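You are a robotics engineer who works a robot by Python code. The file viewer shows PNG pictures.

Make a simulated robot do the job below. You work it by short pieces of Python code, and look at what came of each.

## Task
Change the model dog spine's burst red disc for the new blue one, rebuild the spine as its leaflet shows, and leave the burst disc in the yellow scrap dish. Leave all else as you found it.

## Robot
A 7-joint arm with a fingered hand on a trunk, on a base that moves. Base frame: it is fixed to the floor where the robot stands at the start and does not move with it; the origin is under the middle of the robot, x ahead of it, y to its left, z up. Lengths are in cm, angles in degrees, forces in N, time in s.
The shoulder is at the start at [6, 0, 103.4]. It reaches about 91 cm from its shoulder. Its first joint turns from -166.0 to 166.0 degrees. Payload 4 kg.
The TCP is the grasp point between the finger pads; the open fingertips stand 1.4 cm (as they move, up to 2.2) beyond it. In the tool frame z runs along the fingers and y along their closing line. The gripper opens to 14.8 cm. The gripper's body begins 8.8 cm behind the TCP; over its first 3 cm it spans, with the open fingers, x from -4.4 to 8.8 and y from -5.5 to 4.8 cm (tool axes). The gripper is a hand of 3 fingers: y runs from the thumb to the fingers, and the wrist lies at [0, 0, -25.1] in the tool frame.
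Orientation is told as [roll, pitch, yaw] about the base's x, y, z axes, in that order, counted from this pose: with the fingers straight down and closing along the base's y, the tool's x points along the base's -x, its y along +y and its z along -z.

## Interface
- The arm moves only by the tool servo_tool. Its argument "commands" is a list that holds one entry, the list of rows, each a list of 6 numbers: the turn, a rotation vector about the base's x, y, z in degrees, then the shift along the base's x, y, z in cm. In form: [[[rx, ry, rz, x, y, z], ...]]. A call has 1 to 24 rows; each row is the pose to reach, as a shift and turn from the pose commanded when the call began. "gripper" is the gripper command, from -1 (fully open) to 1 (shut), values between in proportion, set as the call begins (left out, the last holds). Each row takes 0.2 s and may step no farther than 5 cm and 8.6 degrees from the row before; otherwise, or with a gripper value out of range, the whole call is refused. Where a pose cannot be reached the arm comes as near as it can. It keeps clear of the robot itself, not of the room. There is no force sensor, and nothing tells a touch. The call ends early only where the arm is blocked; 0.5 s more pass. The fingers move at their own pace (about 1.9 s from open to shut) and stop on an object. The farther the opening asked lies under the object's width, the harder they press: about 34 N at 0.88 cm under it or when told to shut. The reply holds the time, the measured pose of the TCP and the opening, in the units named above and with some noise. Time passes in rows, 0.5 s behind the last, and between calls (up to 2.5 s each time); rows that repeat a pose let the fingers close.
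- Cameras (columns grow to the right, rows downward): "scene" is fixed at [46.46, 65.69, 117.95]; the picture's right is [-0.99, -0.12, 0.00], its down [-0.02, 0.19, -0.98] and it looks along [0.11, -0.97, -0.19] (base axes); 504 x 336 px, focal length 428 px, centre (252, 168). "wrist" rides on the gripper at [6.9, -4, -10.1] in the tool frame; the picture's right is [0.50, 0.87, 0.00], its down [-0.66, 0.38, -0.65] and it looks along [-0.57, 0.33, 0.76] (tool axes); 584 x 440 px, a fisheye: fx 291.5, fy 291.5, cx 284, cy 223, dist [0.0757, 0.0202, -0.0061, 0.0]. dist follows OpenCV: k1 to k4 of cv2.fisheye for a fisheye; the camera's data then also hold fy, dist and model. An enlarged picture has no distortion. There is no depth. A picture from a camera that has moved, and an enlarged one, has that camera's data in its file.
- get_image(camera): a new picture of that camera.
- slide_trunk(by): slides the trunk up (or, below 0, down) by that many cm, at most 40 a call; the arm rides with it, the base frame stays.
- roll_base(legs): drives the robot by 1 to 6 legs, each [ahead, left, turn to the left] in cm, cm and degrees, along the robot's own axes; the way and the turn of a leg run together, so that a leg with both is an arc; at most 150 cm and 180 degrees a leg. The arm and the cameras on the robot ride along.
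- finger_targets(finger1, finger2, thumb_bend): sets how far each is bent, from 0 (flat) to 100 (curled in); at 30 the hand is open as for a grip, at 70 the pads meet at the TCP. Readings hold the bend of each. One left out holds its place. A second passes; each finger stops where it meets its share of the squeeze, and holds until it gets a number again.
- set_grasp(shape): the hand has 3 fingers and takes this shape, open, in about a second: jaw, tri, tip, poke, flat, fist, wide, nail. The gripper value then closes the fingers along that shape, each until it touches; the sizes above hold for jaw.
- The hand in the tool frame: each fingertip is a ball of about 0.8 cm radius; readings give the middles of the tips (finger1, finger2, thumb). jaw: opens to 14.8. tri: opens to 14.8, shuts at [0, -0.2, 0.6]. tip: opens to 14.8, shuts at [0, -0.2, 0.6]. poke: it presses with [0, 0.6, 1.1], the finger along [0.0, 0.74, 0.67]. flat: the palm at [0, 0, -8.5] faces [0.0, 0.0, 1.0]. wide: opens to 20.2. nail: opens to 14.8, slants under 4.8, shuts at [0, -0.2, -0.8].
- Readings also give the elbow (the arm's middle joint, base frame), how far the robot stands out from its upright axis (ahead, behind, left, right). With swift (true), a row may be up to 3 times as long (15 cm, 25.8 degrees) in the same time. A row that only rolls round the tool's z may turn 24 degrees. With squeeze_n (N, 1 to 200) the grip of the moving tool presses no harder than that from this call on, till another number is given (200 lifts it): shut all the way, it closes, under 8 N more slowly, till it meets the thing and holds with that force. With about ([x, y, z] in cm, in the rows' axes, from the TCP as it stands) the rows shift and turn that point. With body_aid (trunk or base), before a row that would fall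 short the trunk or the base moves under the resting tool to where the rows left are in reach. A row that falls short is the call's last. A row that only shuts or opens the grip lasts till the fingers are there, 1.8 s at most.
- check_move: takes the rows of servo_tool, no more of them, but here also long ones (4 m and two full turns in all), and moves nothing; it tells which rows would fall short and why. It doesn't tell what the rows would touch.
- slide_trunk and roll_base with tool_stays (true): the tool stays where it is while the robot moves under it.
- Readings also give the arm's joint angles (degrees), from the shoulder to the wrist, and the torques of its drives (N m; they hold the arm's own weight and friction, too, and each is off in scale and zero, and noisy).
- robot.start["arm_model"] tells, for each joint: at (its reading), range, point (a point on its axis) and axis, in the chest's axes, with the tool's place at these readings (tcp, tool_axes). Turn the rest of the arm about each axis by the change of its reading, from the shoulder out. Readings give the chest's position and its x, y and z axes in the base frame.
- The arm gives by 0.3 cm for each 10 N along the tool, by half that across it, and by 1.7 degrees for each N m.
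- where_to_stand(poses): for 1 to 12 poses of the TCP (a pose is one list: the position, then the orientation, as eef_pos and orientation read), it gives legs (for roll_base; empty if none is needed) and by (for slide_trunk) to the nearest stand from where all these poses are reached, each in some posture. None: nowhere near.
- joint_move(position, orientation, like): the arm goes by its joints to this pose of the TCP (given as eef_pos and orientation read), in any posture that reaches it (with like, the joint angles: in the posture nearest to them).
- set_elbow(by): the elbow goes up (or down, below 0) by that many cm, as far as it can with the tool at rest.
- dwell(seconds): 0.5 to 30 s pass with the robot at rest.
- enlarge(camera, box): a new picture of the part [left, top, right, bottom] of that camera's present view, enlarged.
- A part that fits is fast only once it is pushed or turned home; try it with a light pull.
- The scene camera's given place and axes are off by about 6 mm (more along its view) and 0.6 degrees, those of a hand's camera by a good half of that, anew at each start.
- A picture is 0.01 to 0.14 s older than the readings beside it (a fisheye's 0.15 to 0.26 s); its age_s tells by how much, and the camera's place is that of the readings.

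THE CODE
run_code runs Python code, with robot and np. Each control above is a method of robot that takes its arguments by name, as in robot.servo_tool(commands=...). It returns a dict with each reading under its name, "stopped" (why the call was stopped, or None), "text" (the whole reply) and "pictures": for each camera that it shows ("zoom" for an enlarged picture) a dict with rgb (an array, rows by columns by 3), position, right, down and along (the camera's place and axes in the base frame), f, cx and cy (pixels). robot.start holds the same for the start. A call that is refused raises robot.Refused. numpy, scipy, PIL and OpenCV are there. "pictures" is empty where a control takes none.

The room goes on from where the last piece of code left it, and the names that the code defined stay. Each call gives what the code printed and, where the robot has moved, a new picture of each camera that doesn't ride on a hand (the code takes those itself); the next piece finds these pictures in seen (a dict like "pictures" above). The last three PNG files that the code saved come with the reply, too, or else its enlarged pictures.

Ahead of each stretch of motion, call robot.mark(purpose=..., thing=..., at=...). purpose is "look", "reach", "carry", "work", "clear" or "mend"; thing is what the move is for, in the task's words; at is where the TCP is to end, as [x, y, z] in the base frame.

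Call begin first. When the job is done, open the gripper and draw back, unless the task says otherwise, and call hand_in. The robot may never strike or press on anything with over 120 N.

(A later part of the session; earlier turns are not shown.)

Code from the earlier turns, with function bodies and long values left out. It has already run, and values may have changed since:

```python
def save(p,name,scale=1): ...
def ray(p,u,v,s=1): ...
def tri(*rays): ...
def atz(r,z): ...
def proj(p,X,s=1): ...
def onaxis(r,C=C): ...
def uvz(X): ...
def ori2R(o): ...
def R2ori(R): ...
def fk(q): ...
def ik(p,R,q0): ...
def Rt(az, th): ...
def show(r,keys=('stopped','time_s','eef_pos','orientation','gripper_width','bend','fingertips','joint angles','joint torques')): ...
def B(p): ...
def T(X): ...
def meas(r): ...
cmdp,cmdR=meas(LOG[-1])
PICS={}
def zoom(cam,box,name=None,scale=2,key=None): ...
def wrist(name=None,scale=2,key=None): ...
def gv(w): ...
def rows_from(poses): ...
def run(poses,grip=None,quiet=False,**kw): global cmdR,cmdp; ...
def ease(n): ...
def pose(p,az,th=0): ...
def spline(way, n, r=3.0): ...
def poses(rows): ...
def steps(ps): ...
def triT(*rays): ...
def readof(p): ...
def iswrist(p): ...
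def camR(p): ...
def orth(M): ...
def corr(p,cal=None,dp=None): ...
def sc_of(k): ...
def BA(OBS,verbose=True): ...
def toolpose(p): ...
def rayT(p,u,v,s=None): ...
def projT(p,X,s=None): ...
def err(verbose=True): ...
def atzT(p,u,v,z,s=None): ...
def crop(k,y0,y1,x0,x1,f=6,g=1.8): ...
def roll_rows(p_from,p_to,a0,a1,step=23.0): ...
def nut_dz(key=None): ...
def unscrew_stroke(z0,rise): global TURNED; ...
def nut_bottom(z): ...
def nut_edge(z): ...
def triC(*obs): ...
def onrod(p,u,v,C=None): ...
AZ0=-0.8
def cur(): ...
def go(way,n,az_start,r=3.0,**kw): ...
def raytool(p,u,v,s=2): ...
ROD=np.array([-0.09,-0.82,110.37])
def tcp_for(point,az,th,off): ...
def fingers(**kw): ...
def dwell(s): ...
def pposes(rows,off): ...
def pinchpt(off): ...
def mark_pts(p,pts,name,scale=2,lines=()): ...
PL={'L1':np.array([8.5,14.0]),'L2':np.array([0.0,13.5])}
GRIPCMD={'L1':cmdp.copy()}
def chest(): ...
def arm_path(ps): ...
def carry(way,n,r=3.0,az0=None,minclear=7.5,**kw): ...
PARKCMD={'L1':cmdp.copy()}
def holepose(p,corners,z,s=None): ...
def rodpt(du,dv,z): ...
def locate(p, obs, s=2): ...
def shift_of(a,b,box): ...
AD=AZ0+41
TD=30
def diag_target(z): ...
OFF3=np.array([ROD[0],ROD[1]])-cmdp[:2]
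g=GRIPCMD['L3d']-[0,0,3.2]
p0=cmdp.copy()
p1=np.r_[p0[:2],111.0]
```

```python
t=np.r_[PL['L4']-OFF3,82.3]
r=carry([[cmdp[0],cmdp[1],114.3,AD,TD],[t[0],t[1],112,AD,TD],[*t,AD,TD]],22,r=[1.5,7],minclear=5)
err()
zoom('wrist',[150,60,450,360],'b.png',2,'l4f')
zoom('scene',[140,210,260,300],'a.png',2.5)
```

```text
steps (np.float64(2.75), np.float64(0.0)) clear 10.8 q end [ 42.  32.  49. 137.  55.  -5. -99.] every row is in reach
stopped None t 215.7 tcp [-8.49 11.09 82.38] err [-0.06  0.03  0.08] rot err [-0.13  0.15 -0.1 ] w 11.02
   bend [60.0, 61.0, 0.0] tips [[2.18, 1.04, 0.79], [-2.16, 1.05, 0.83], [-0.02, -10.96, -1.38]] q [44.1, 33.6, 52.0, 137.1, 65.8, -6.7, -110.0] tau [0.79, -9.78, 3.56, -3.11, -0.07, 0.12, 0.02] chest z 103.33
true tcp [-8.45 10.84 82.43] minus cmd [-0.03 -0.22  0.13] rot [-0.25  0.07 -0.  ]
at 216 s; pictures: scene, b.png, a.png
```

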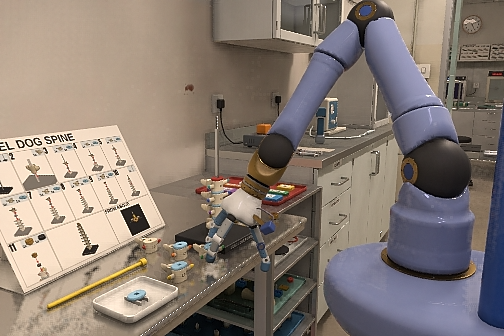

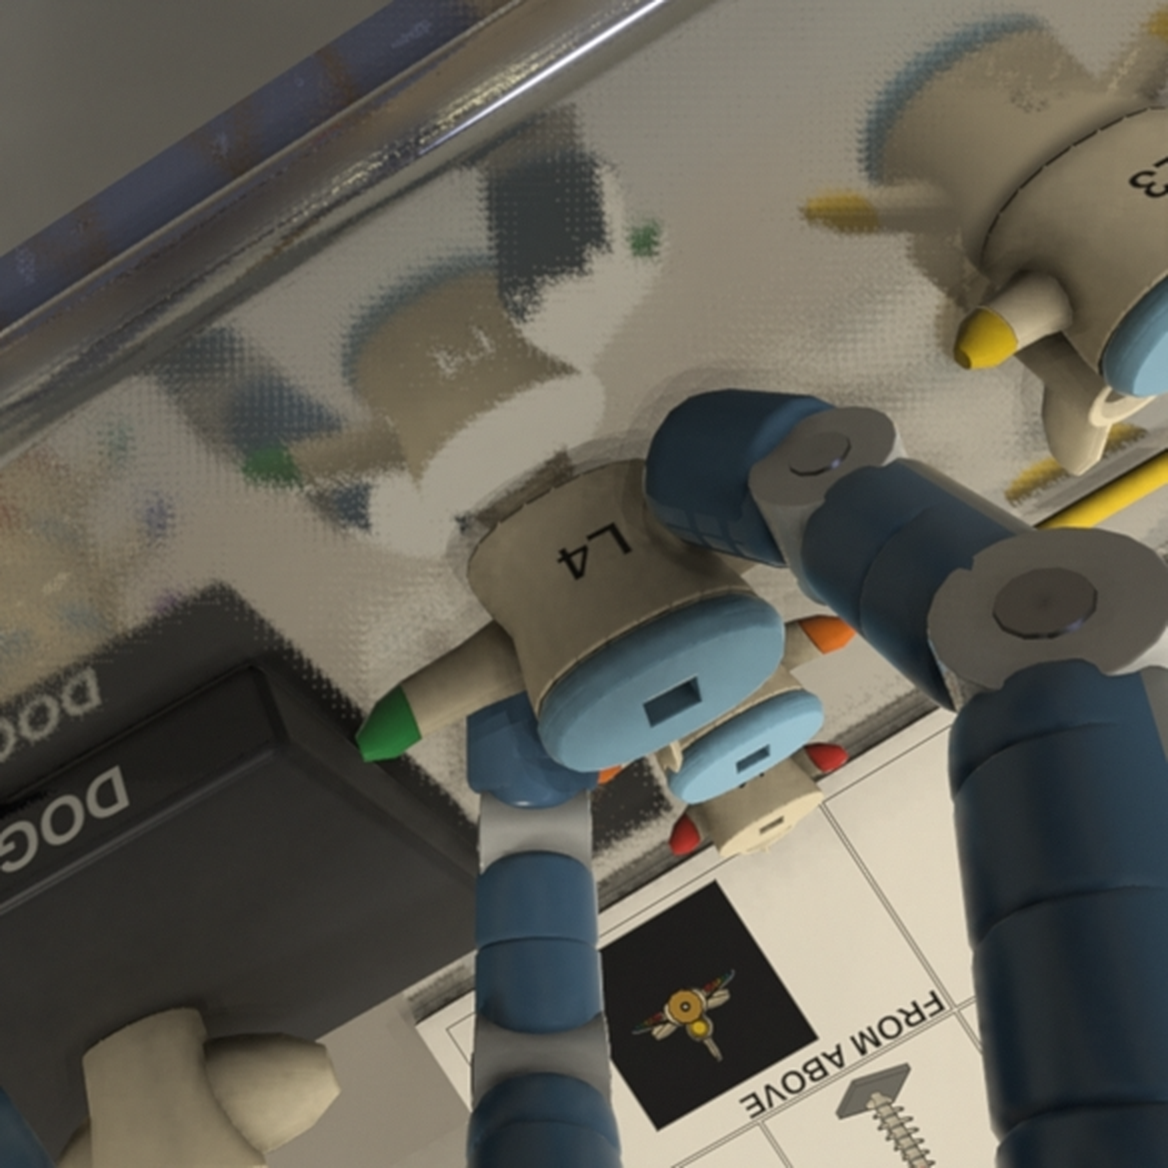

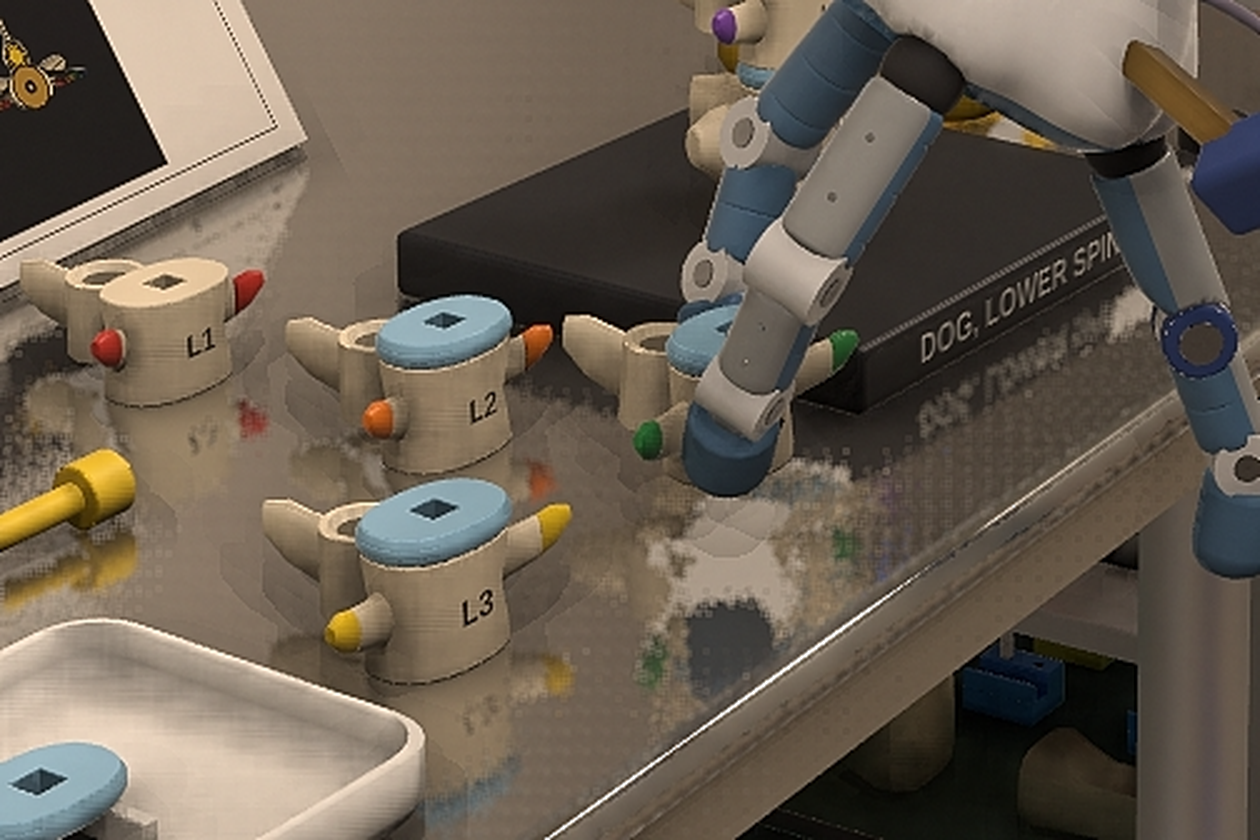

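```python
p0=cmdp.copy()
r=run([pose([p0[0],p0[1],z],AD,TD) for z in (82.0,81.72,81.56,81.48)])
e,er=err(); PARKCMD['L4']=cmdp.copy()
zoom('wrist',[190,90,390,290],'a.png',2,'l4g')
```

```text
stopped None t 216.7 tcp [-8.6  11.08 81.7 ] err [-0.18  0.02  0.22] rot err [-0.13  0.15 -0.1 ] w 11.02
   bend [60.0, 61.0, 0.0] tips [[2.18, 1.04, 0.79], [-2.16, 1.05, 0.83], [-0.02, -10.96, -1.38]] q [45.1, 36.2, 53.3, 137.1, 63.7, -9.0, -109.2] tau [0.79, -9.95, 3.81, -2.97, -0.11, 0.13, 0.02] chest z 103.33
true tcp [-8.44 10.83 81.83] minus cmd [-0.02 -0.23  0.35] rot [-0.2   0.12 -0.06]
at 217 s; pictures: scene, a.png
```

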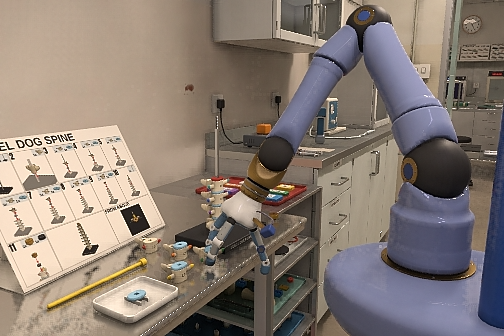

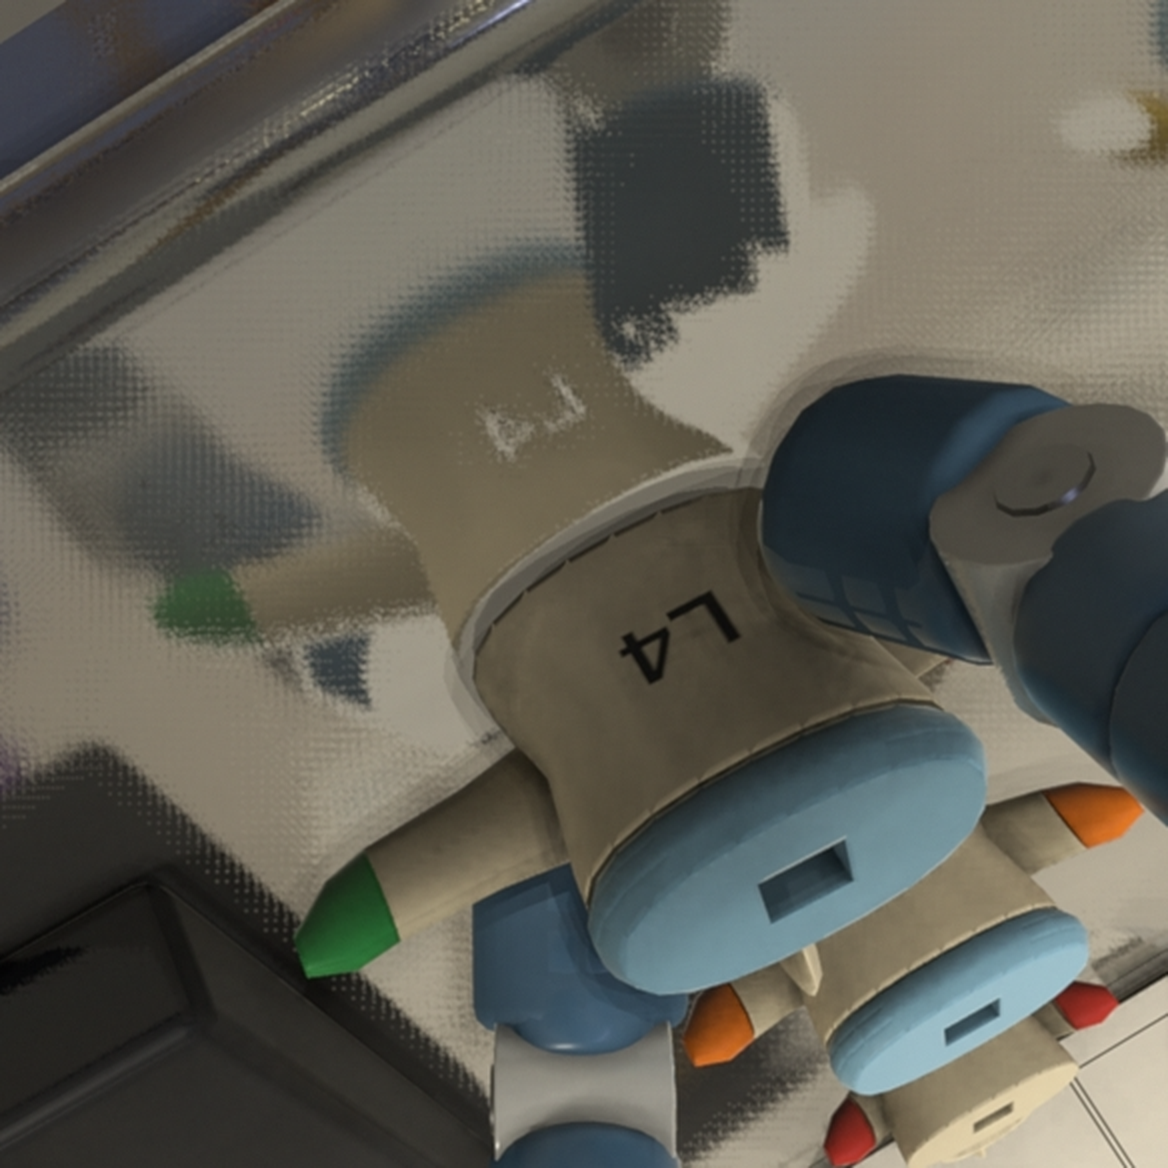

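```python
p0=cmdp.copy()
r=run([pose([p0[0],p0[1],81.36],AD,TD)])
e,er=err(); PARKCMD['L4']=cmdp.copy()
zoom('wrist',[190,90,390,290],'a.png',2,'l4g')
robot.mark(purpose='clear',thing='vertebra L4',at=B(cmdp+[0,0,5]).tolist())
fingers(finger1=57,finger2=57)
zoom('wrist',[190,90,390,290],'b.png',2,'l4h')
```

```text
stopped None t 217.1 tcp [-8.44 11.12 81.6 ] err [-0.01  0.06  0.24] rot err [-0.06  0.08 -0.1 ] w 11.02
   bend [60.0, 61.0, 0.0] tips [[2.18, 1.04, 0.79], [-2.16, 1.05, 0.83], [-0.02, -10.96, -1.38]] q [45.2, 36.7, 53.5, 137.1, 63.2, -9.4, -109.0] tau [0.74, -10.16, 3.74, -3.23, -0.05, 0.13, 0.0] chest z 103.33
true tcp [-8.56 10.83 81.71] minus cmd [-0.14 -0.23  0.35] rot [-0.21  0.12 -0.03]
t 218.3 bend [56.0, 56.0, 0.0] tips [[3.02, 1.69, 0.68], [-2.86, 1.63, 0.54], [-0.02, -10.96, -1.38]] stopped None
at 218 s; pictures: scene, a.png, b.png
```

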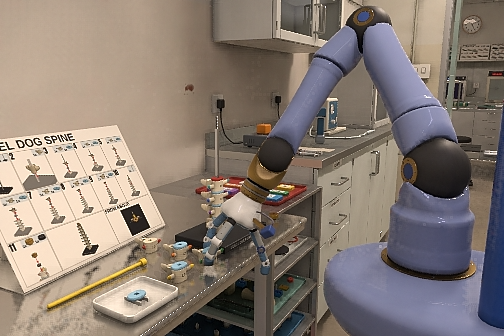

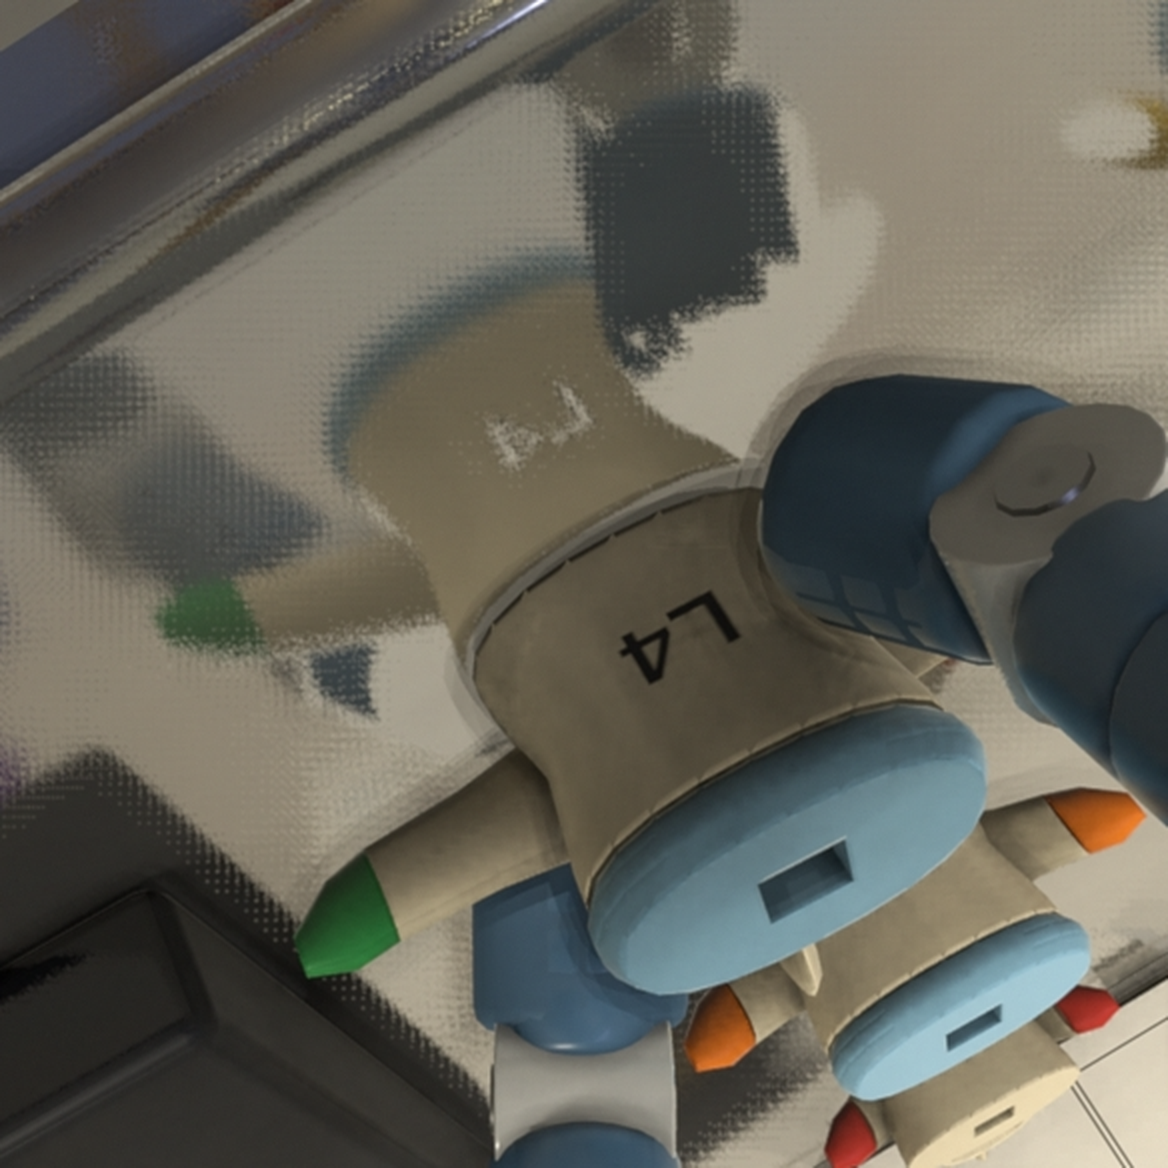

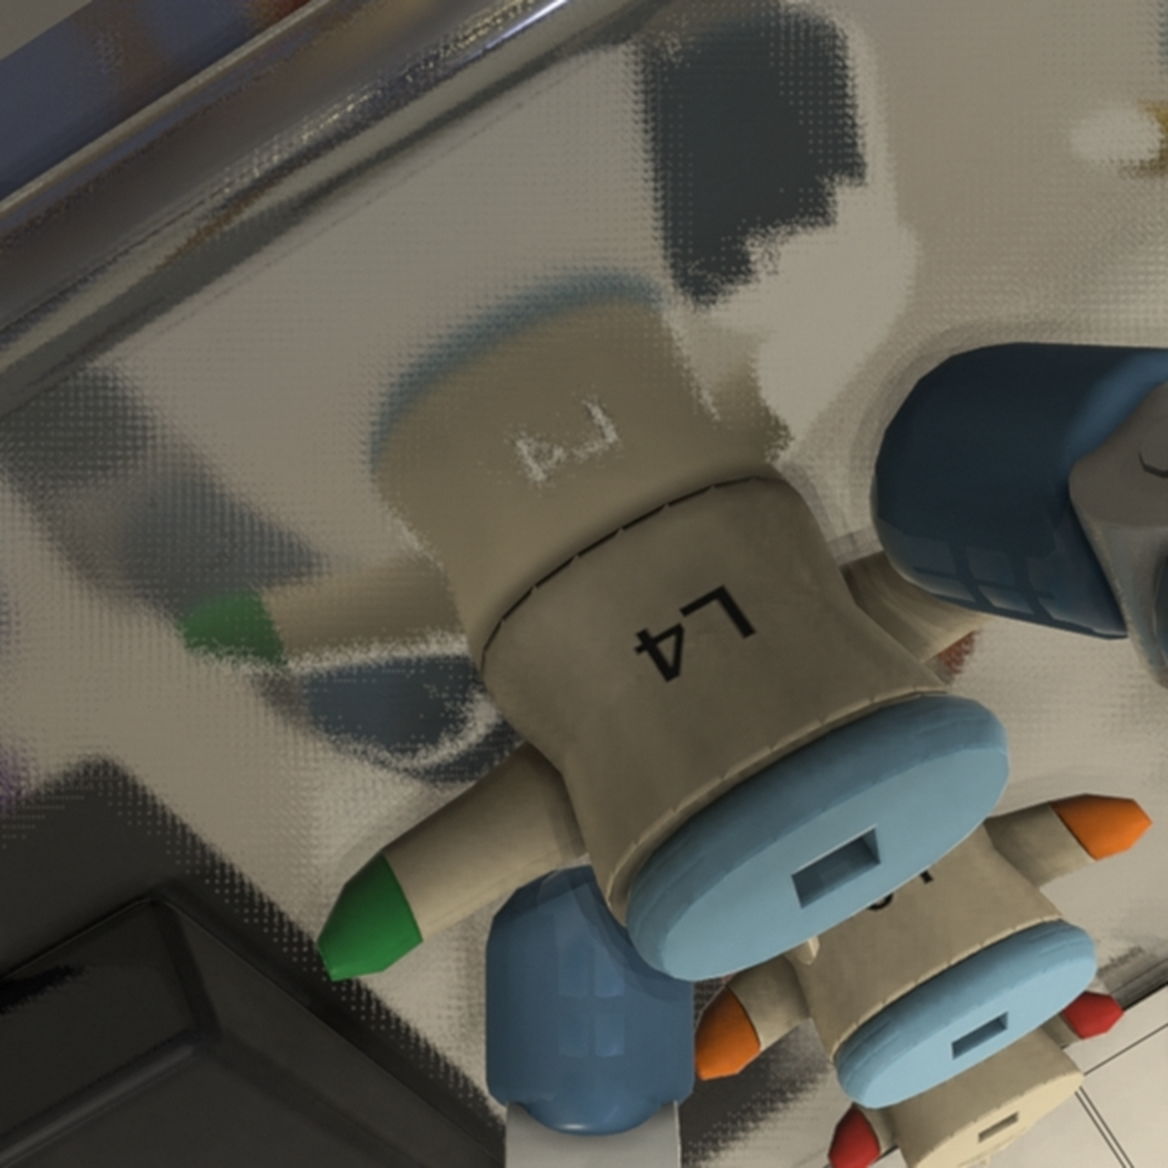

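```python
OFFR=np.array([0,1.3,0.8]); ERR=np.array([-0.04,-0.2,0.18])
gR=tcp_for([ROD[0],ROD[1],95.38],AZ0,30,OFFR)-ERR; print(gR)
robot.mark(purpose='reach',thing='burst red disc',at=B(gR).tolist())
p0=cmdp.copy()
r=carry([[p0[0],p0[1],89,AD,TD],[-9.0,3,97,15,30],[gR[0]-5,gR[1],98,AZ0,30],[gR[0],gR[1],97.6,AZ0,30],[gR[0],gR[1],96.6,AZ0,30]],20,r=[3,4,2,0.8],minclear=3)
err()
zoom('wrist',[190,90,390,290],'b.png',2,'r0')
zoom('scene',[182,145,252,192],'c.png',2,'r0s')
zoom('scene',[160,235,215,285],'a.png',2,'park')
```

```text
[-1.65 -0.6  95.24]
steps (np.float64(1.81), np.float64(4.63)) clear 6.0 q end [  72.   27.   82.  123.  122.  -33. -134.] every row is in reach
stopped None t 222.7 tcp [-1.76 -0.53 96.79] err [-0.11  0.07  0.19] rot err [-0.1  0.2 -0. ] w 11.65
   bend [56.0, 56.0, 0.0] tips [[2.91, 1.71, 0.68], [-2.84, 1.77, 0.59], [-0.02, -10.96, -1.38]] q [22.4, 7.4, 20.0, 122.7, -3.2, 20.7, 0.0] tau [0.67, -9.5, 0.55, -5.93, 0.14, -0.6, -0.07] chest z 103.33
true tcp [-1.67 -0.66 96.86] minus cmd [-0.02 -0.06  0.26] rot [0.08 0.34 0.1 ]
at 223 s; pictures: scene, b.png, c.png, a.png
```

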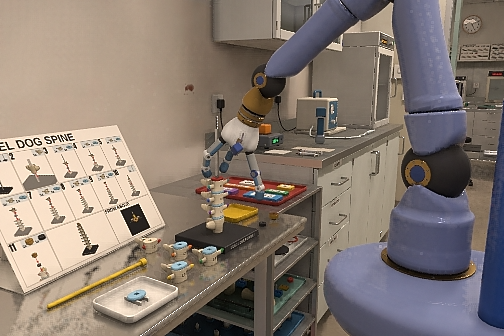

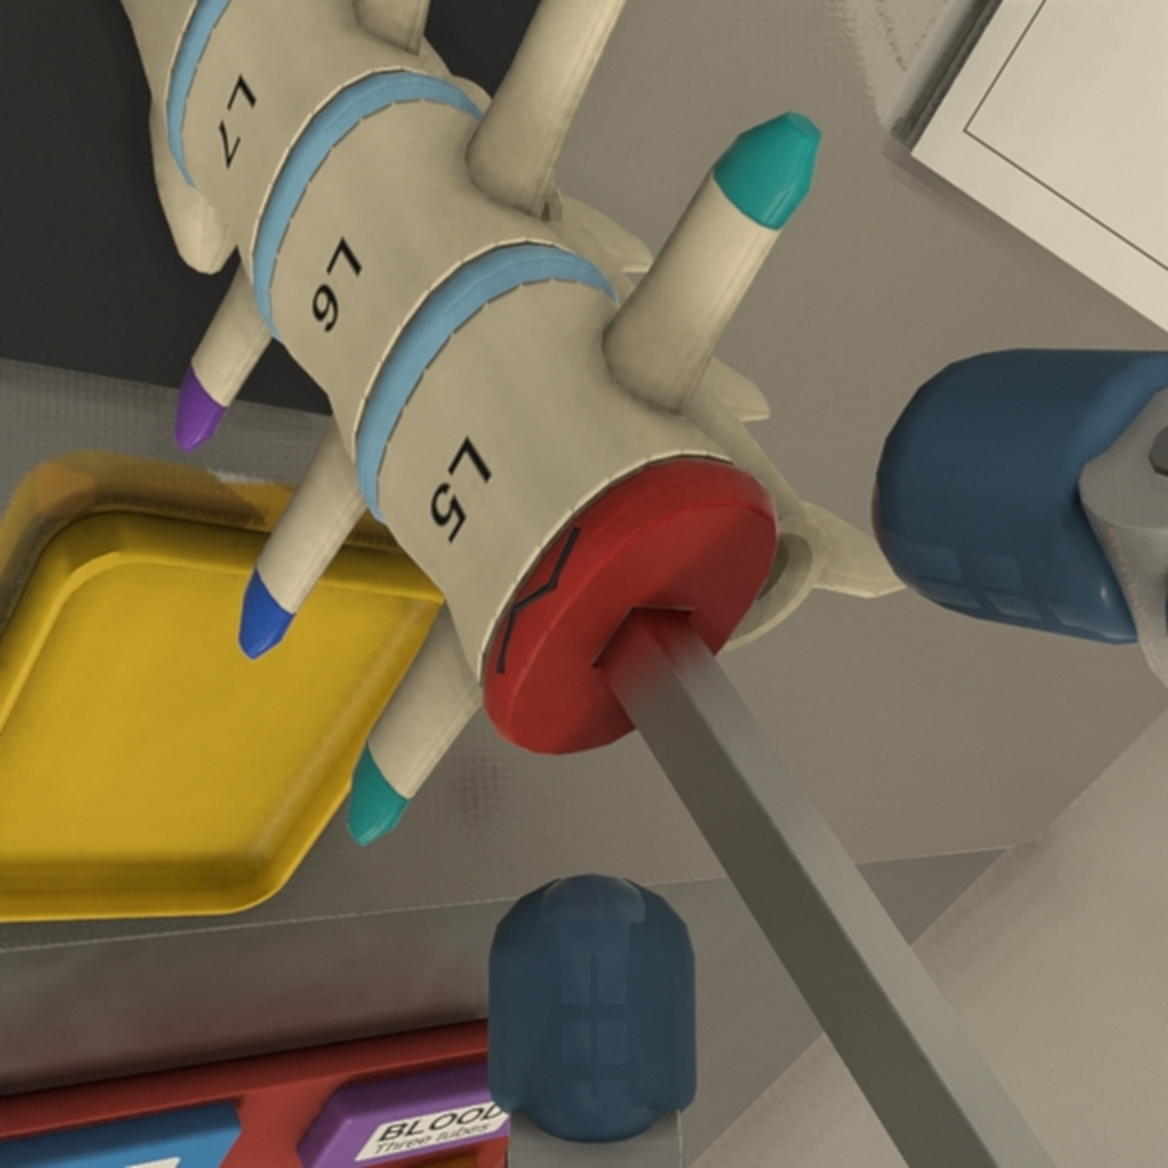

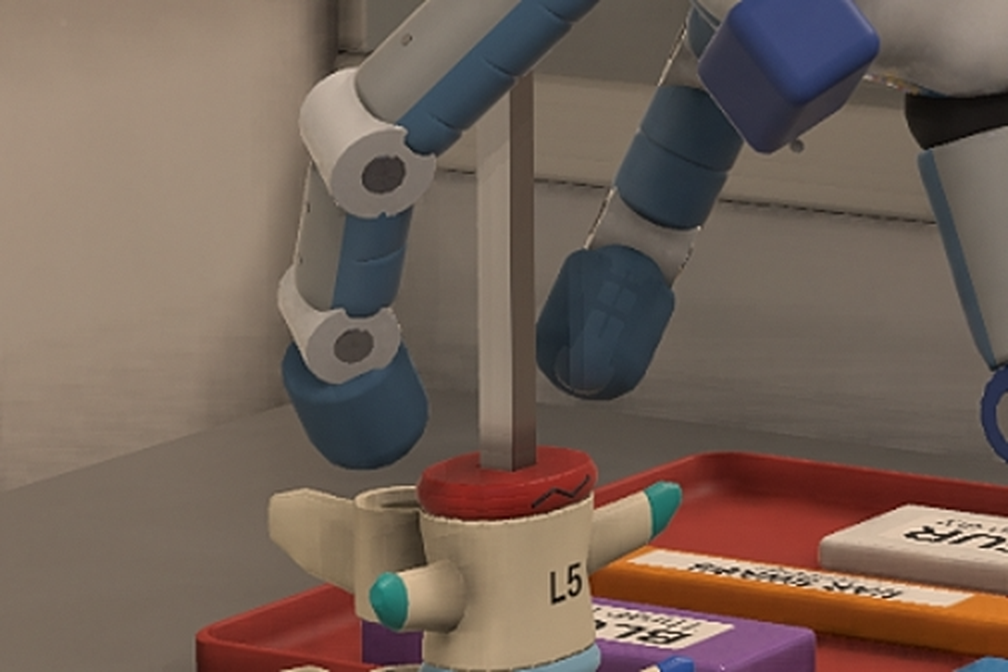

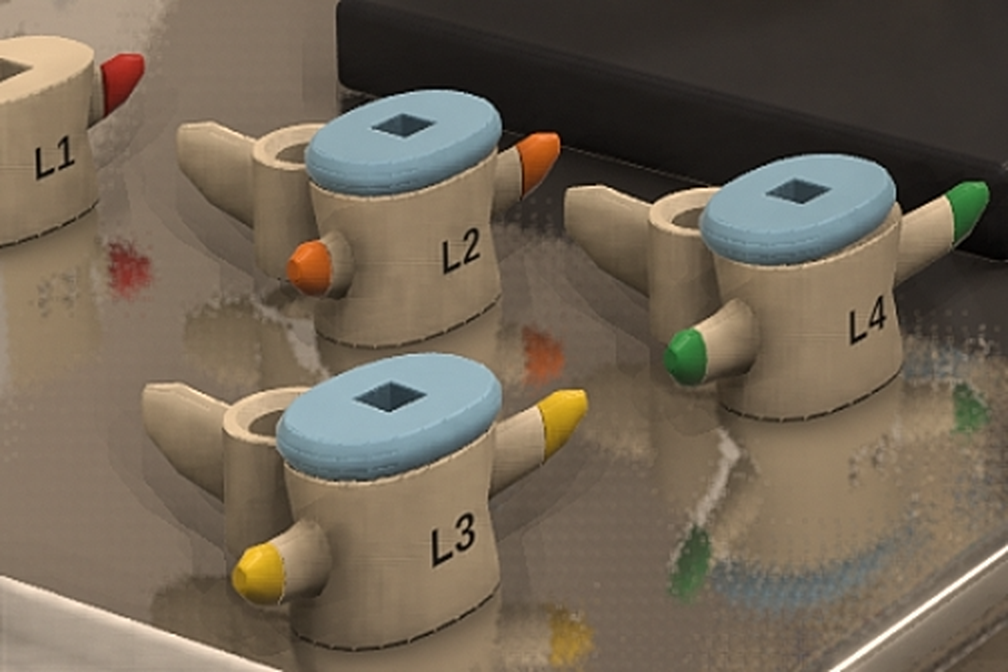

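```python
p=PICS['r0']
print(toolpose(p)[0], cmdp)
for uv in [(633,607),(692,611),(593,665),(642.5,638)]: print(atzT(p,*uv,95.6))
```

```text
[-1.67 -0.66 96.86] [-1.65 -0.6  96.6 ]
[-0.71 -0.34 95.6 ]
[ 0.03 -0.32 95.6 ]
[-0.69 -1.08 95.6 ]
[-0.33 -0.7  95.6 ]
at 223 s; pictures: none, as the robot has not moved
```

```python
p0=cmdp.copy(); gR=np.array([-1.78,-0.63,95.2])
r=run([pose(p0+(gR-p0)*s,AZ0,30) for s in ease(4)])
err()
zoom('wrist',[190,90,390,290],'b.png',2,'r1')
zoom('scene',[190,158,242,193],'c.png',2,'r1s')
```

```text
stopped None t 223.8 tcp [-1.8  -0.63 95.29] err [-0.02  0.    0.09] rot err [-0.1  0.2 -0. ] w 11.65
   bend [56.0, 56.0, 0.0] tips [[2.91, 1.71, 0.68], [-2.84, 1.77, 0.59], [-0.02, -10.96, -1.38]] q [21.9, 8.7, 19.4, 124.1, -4.3, 17.9, 0.7] tau [0.77, -9.71, 0.71, -5.78, 0.09, -0.55, -0.05] chest z 103.33
true tcp [-1.85 -0.72 95.4 ] minus cmd [-0.07 -0.09  0.2 ] rot [0.05 0.16 0.05]
at 224 s; pictures: scene, b.png, c.png
```

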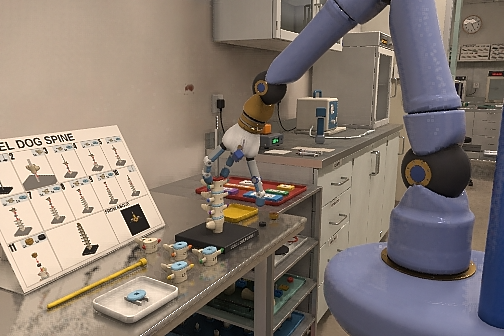

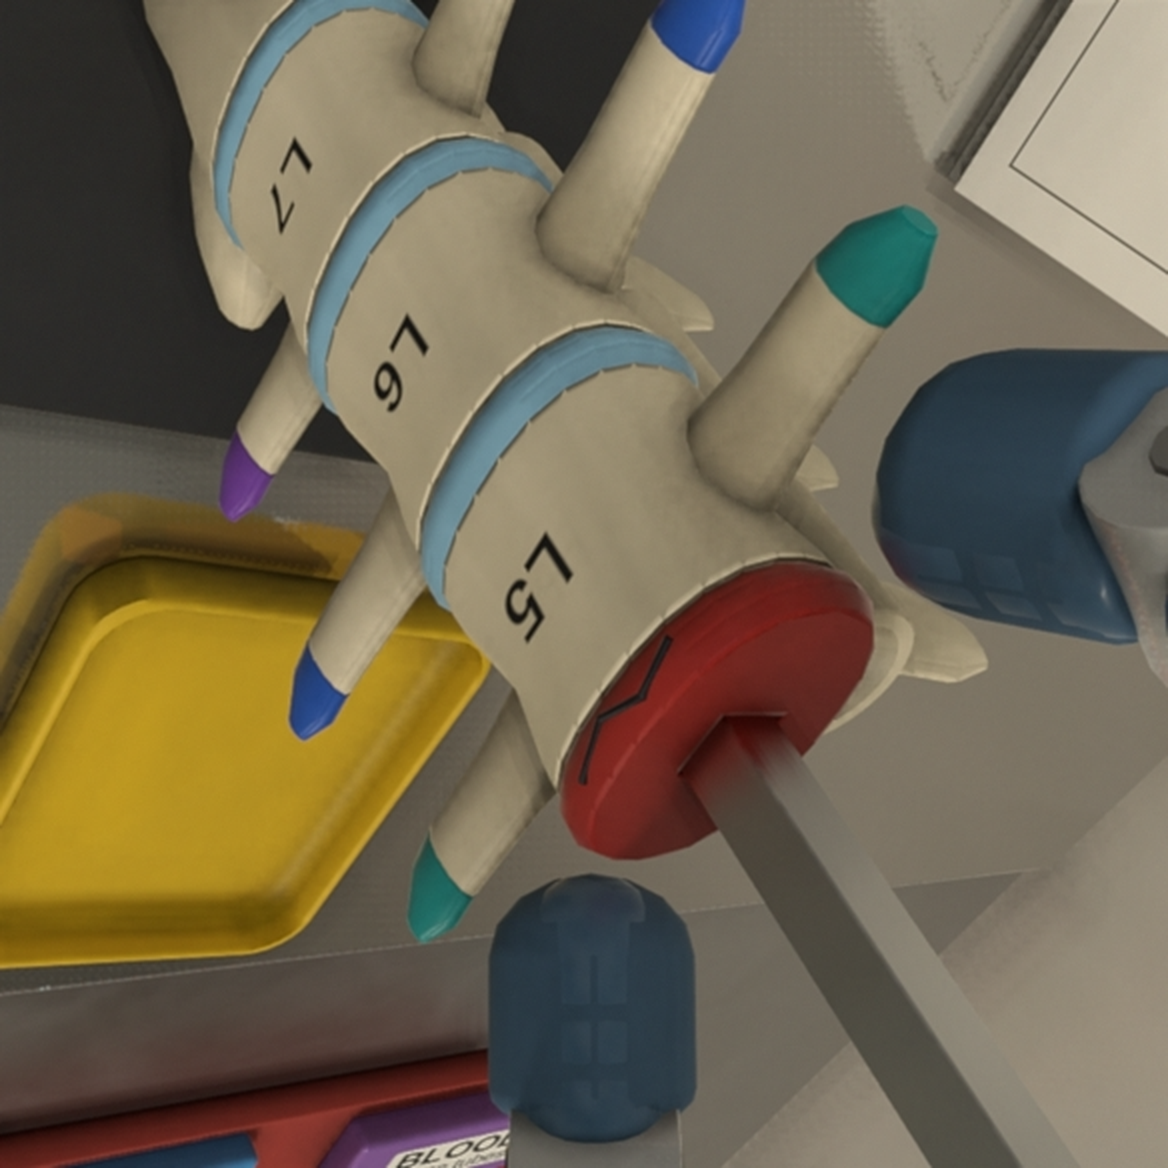

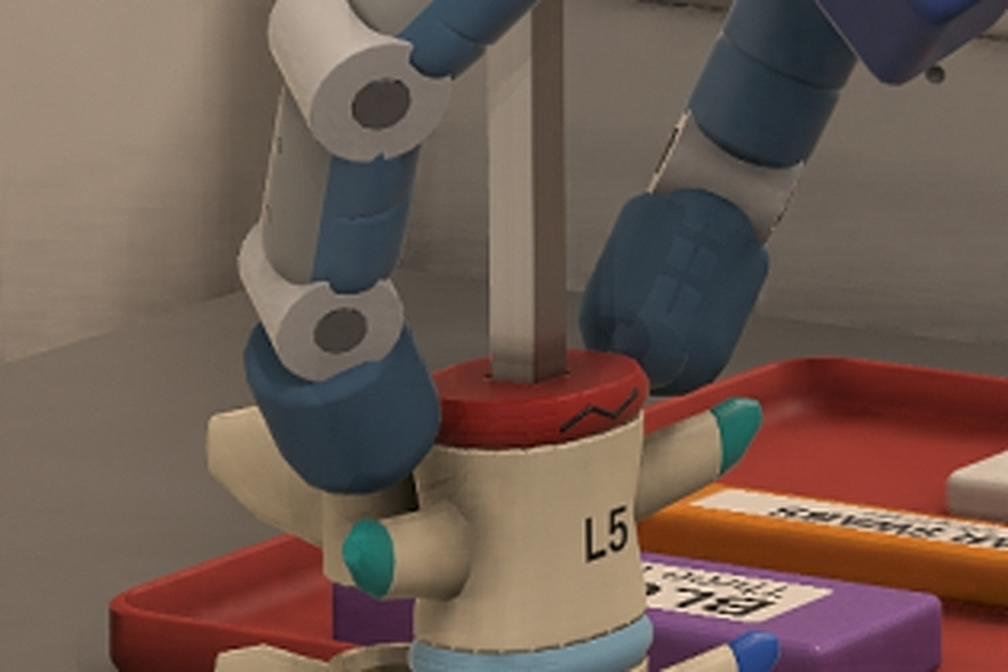

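```python
GRIPCMD['red']=cmdp.copy()
fingers(finger1=72,finger2=72)
zoom('wrist',[190,90,390,290],'a.png',2,'r2')
robot.mark(purpose='carry',thing='burst red disc',at=B([7,-18.3,81.5]).tolist())
p0=cmdp.copy()
r=run([pose(p0+np.array([0,0,1.5])*s,AZ0,30) for s in ease(4)])
err()
zoom('wrist',[190,90,390,290],'b.png',2,'r3')
zoom('scene',[190,154,242,189],'c.png',2,'r3s')
```

```text
t 225.1 bend [59.0, 58.0, 0.0] tips [[2.33, 1.37, 0.98], [-2.39, 1.29, 1.02], [-0.02, -10.96, -1.38]] stopped None
stopped None t 226.3 tcp [-1.76 -0.67 97.01] err [ 0.02 -0.04  0.31] rot err [-0.1  0.2 -0. ] w 11.19
   bend [59.0, 59.0, 0.0] tips [[2.45, 1.13, 0.99], [-2.4, 1.14, 1.07], [-0.02, -10.96, -1.38]] q [22.7, 7.0, 20.0, 122.8, -2.5, 20.8, -0.8] tau [0.48, -9.22, 0.78, -6.33, 0.08, -0.49, -0.02] chest z 103.33
true tcp [-1.78 -0.82 97.03] minus cmd [ 0.   -0.19  0.33] rot [-0.03  0.2   0.04]
at 226 s; pictures: scene, a.png, b.png, c.png
```

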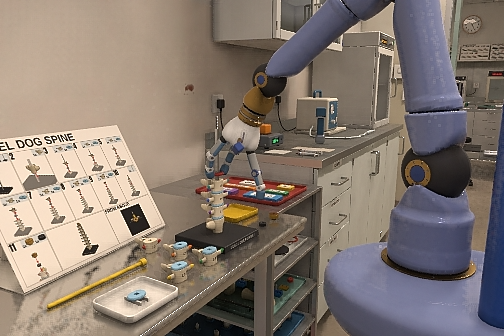

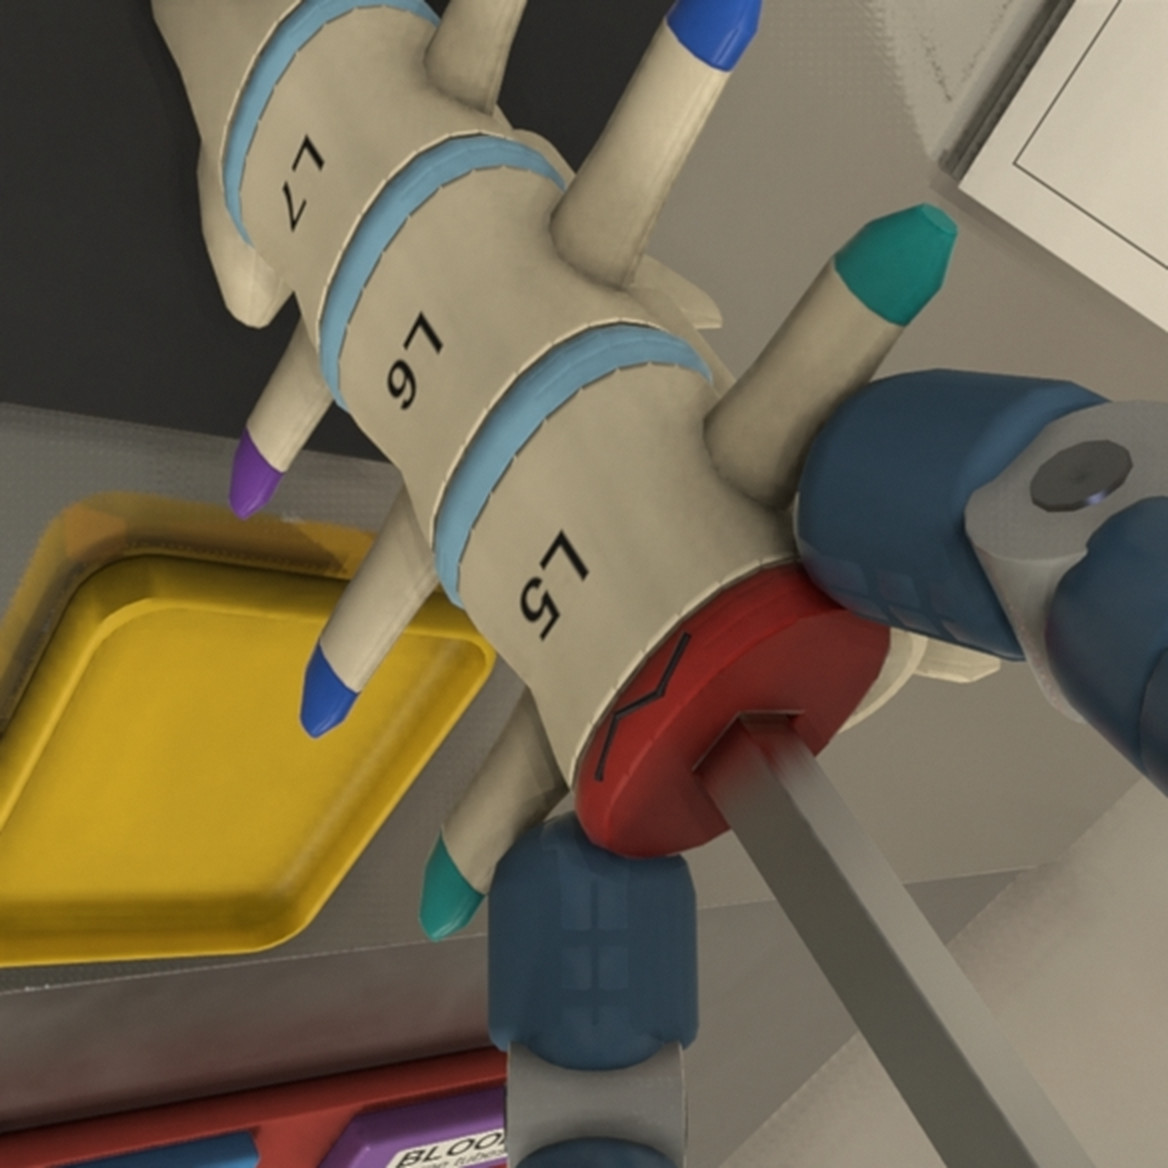

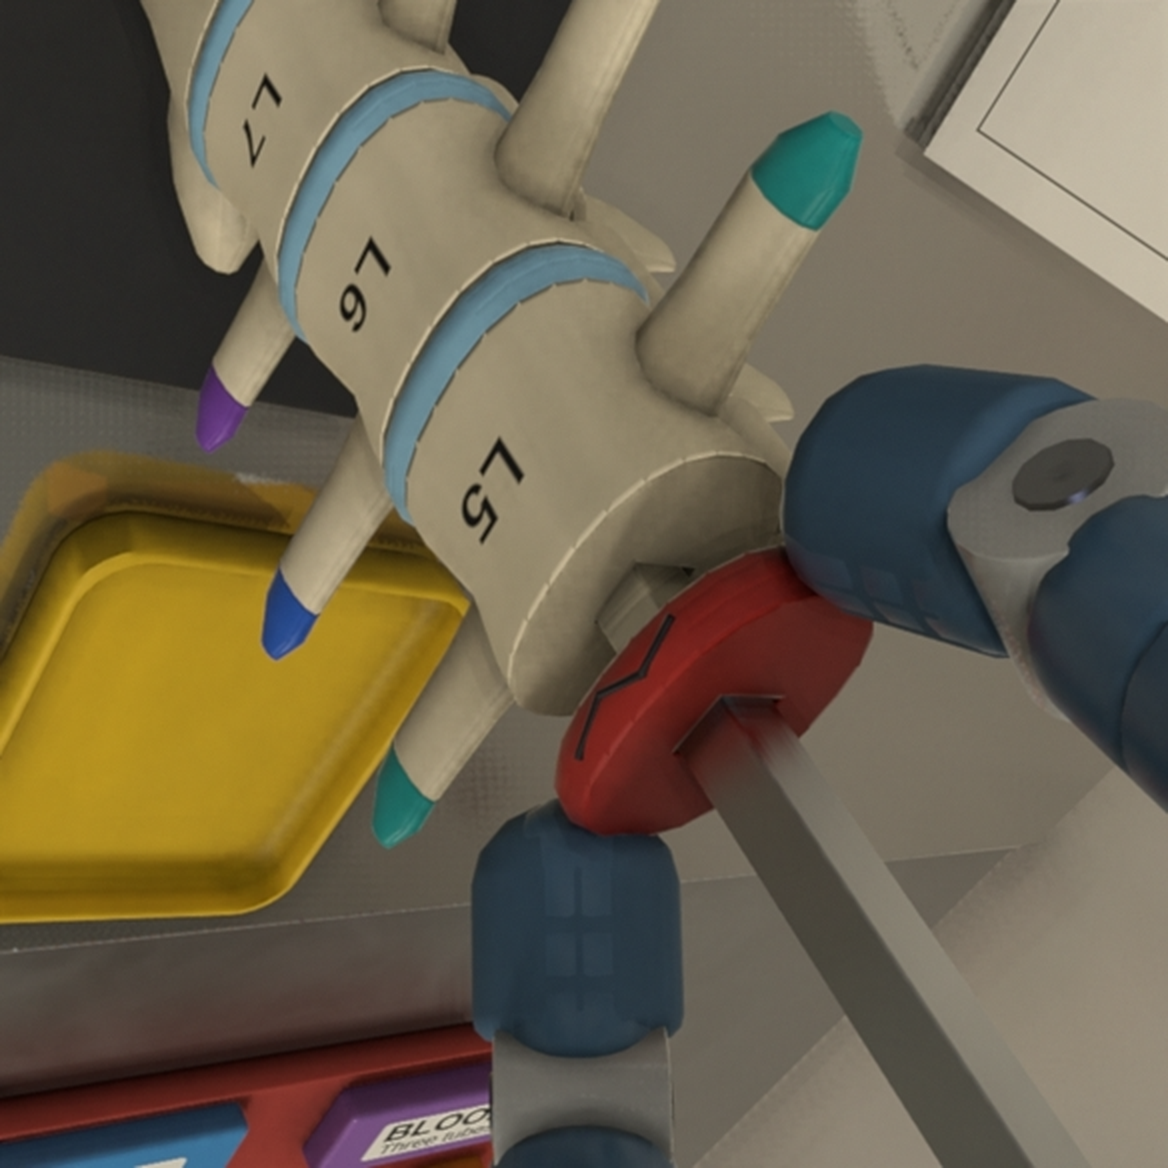

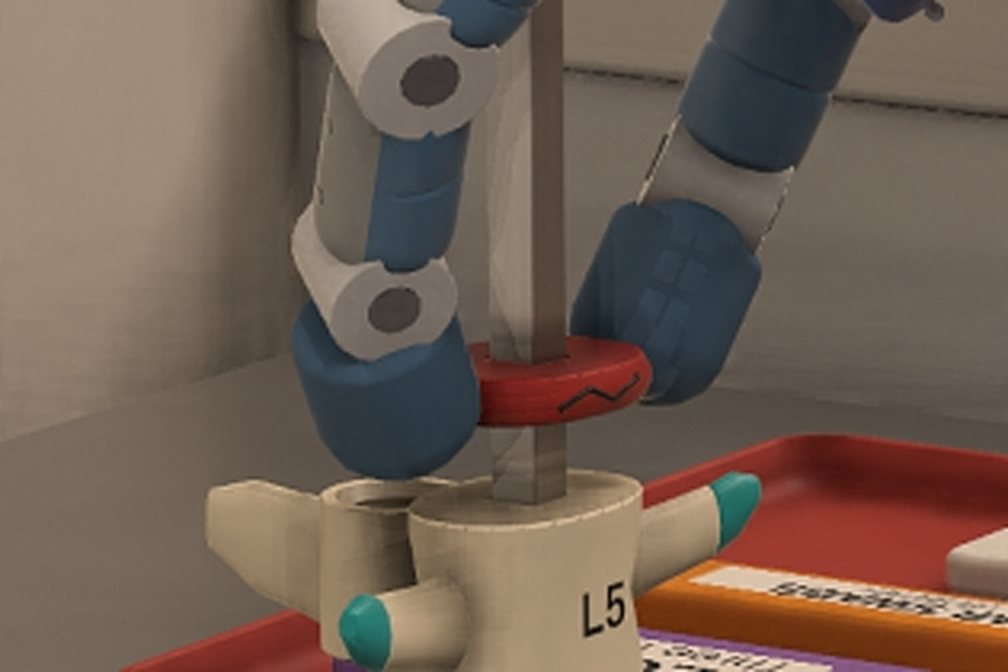

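```python
p0=cmdp.copy(); p1=np.r_[p0[0]+0.03,p0[1]+0.05,111.3]
r=run([pose(p0+(p1-p0)*s,AZ0,30) for s in ease(16)])
err()
zoom('wrist',[190,90,390,290],'b.png',2,'r4')
zoom('scene',[190,94,242,129],'c.png',2,'r4s')
```

```text
stopped None t 230.0 tcp [ -1.81  -0.57 111.37] err [-0.06  0.01  0.07] rot err [-0.1  0.2 -0. ] w 11.15
   bend [59.0, 59.0, 0.0] tips [[2.38, 1.14, 1.01], [-2.35, 1.14, 0.99], [-0.02, -10.96, -1.38]] q [23.7, -2.0, 19.3, 105.4, 3.5, 46.8, -5.5] tau [0.54, -7.35, 0.05, -7.26, 0.01, -0.43, -0.03] chest z 103.33
true tcp [ -1.76  -0.76 111.47] minus cmd [-0.01 -0.18  0.17] rot [0.01 0.23 0.07]
at 230 s; pictures: scene, b.png, c.png
```

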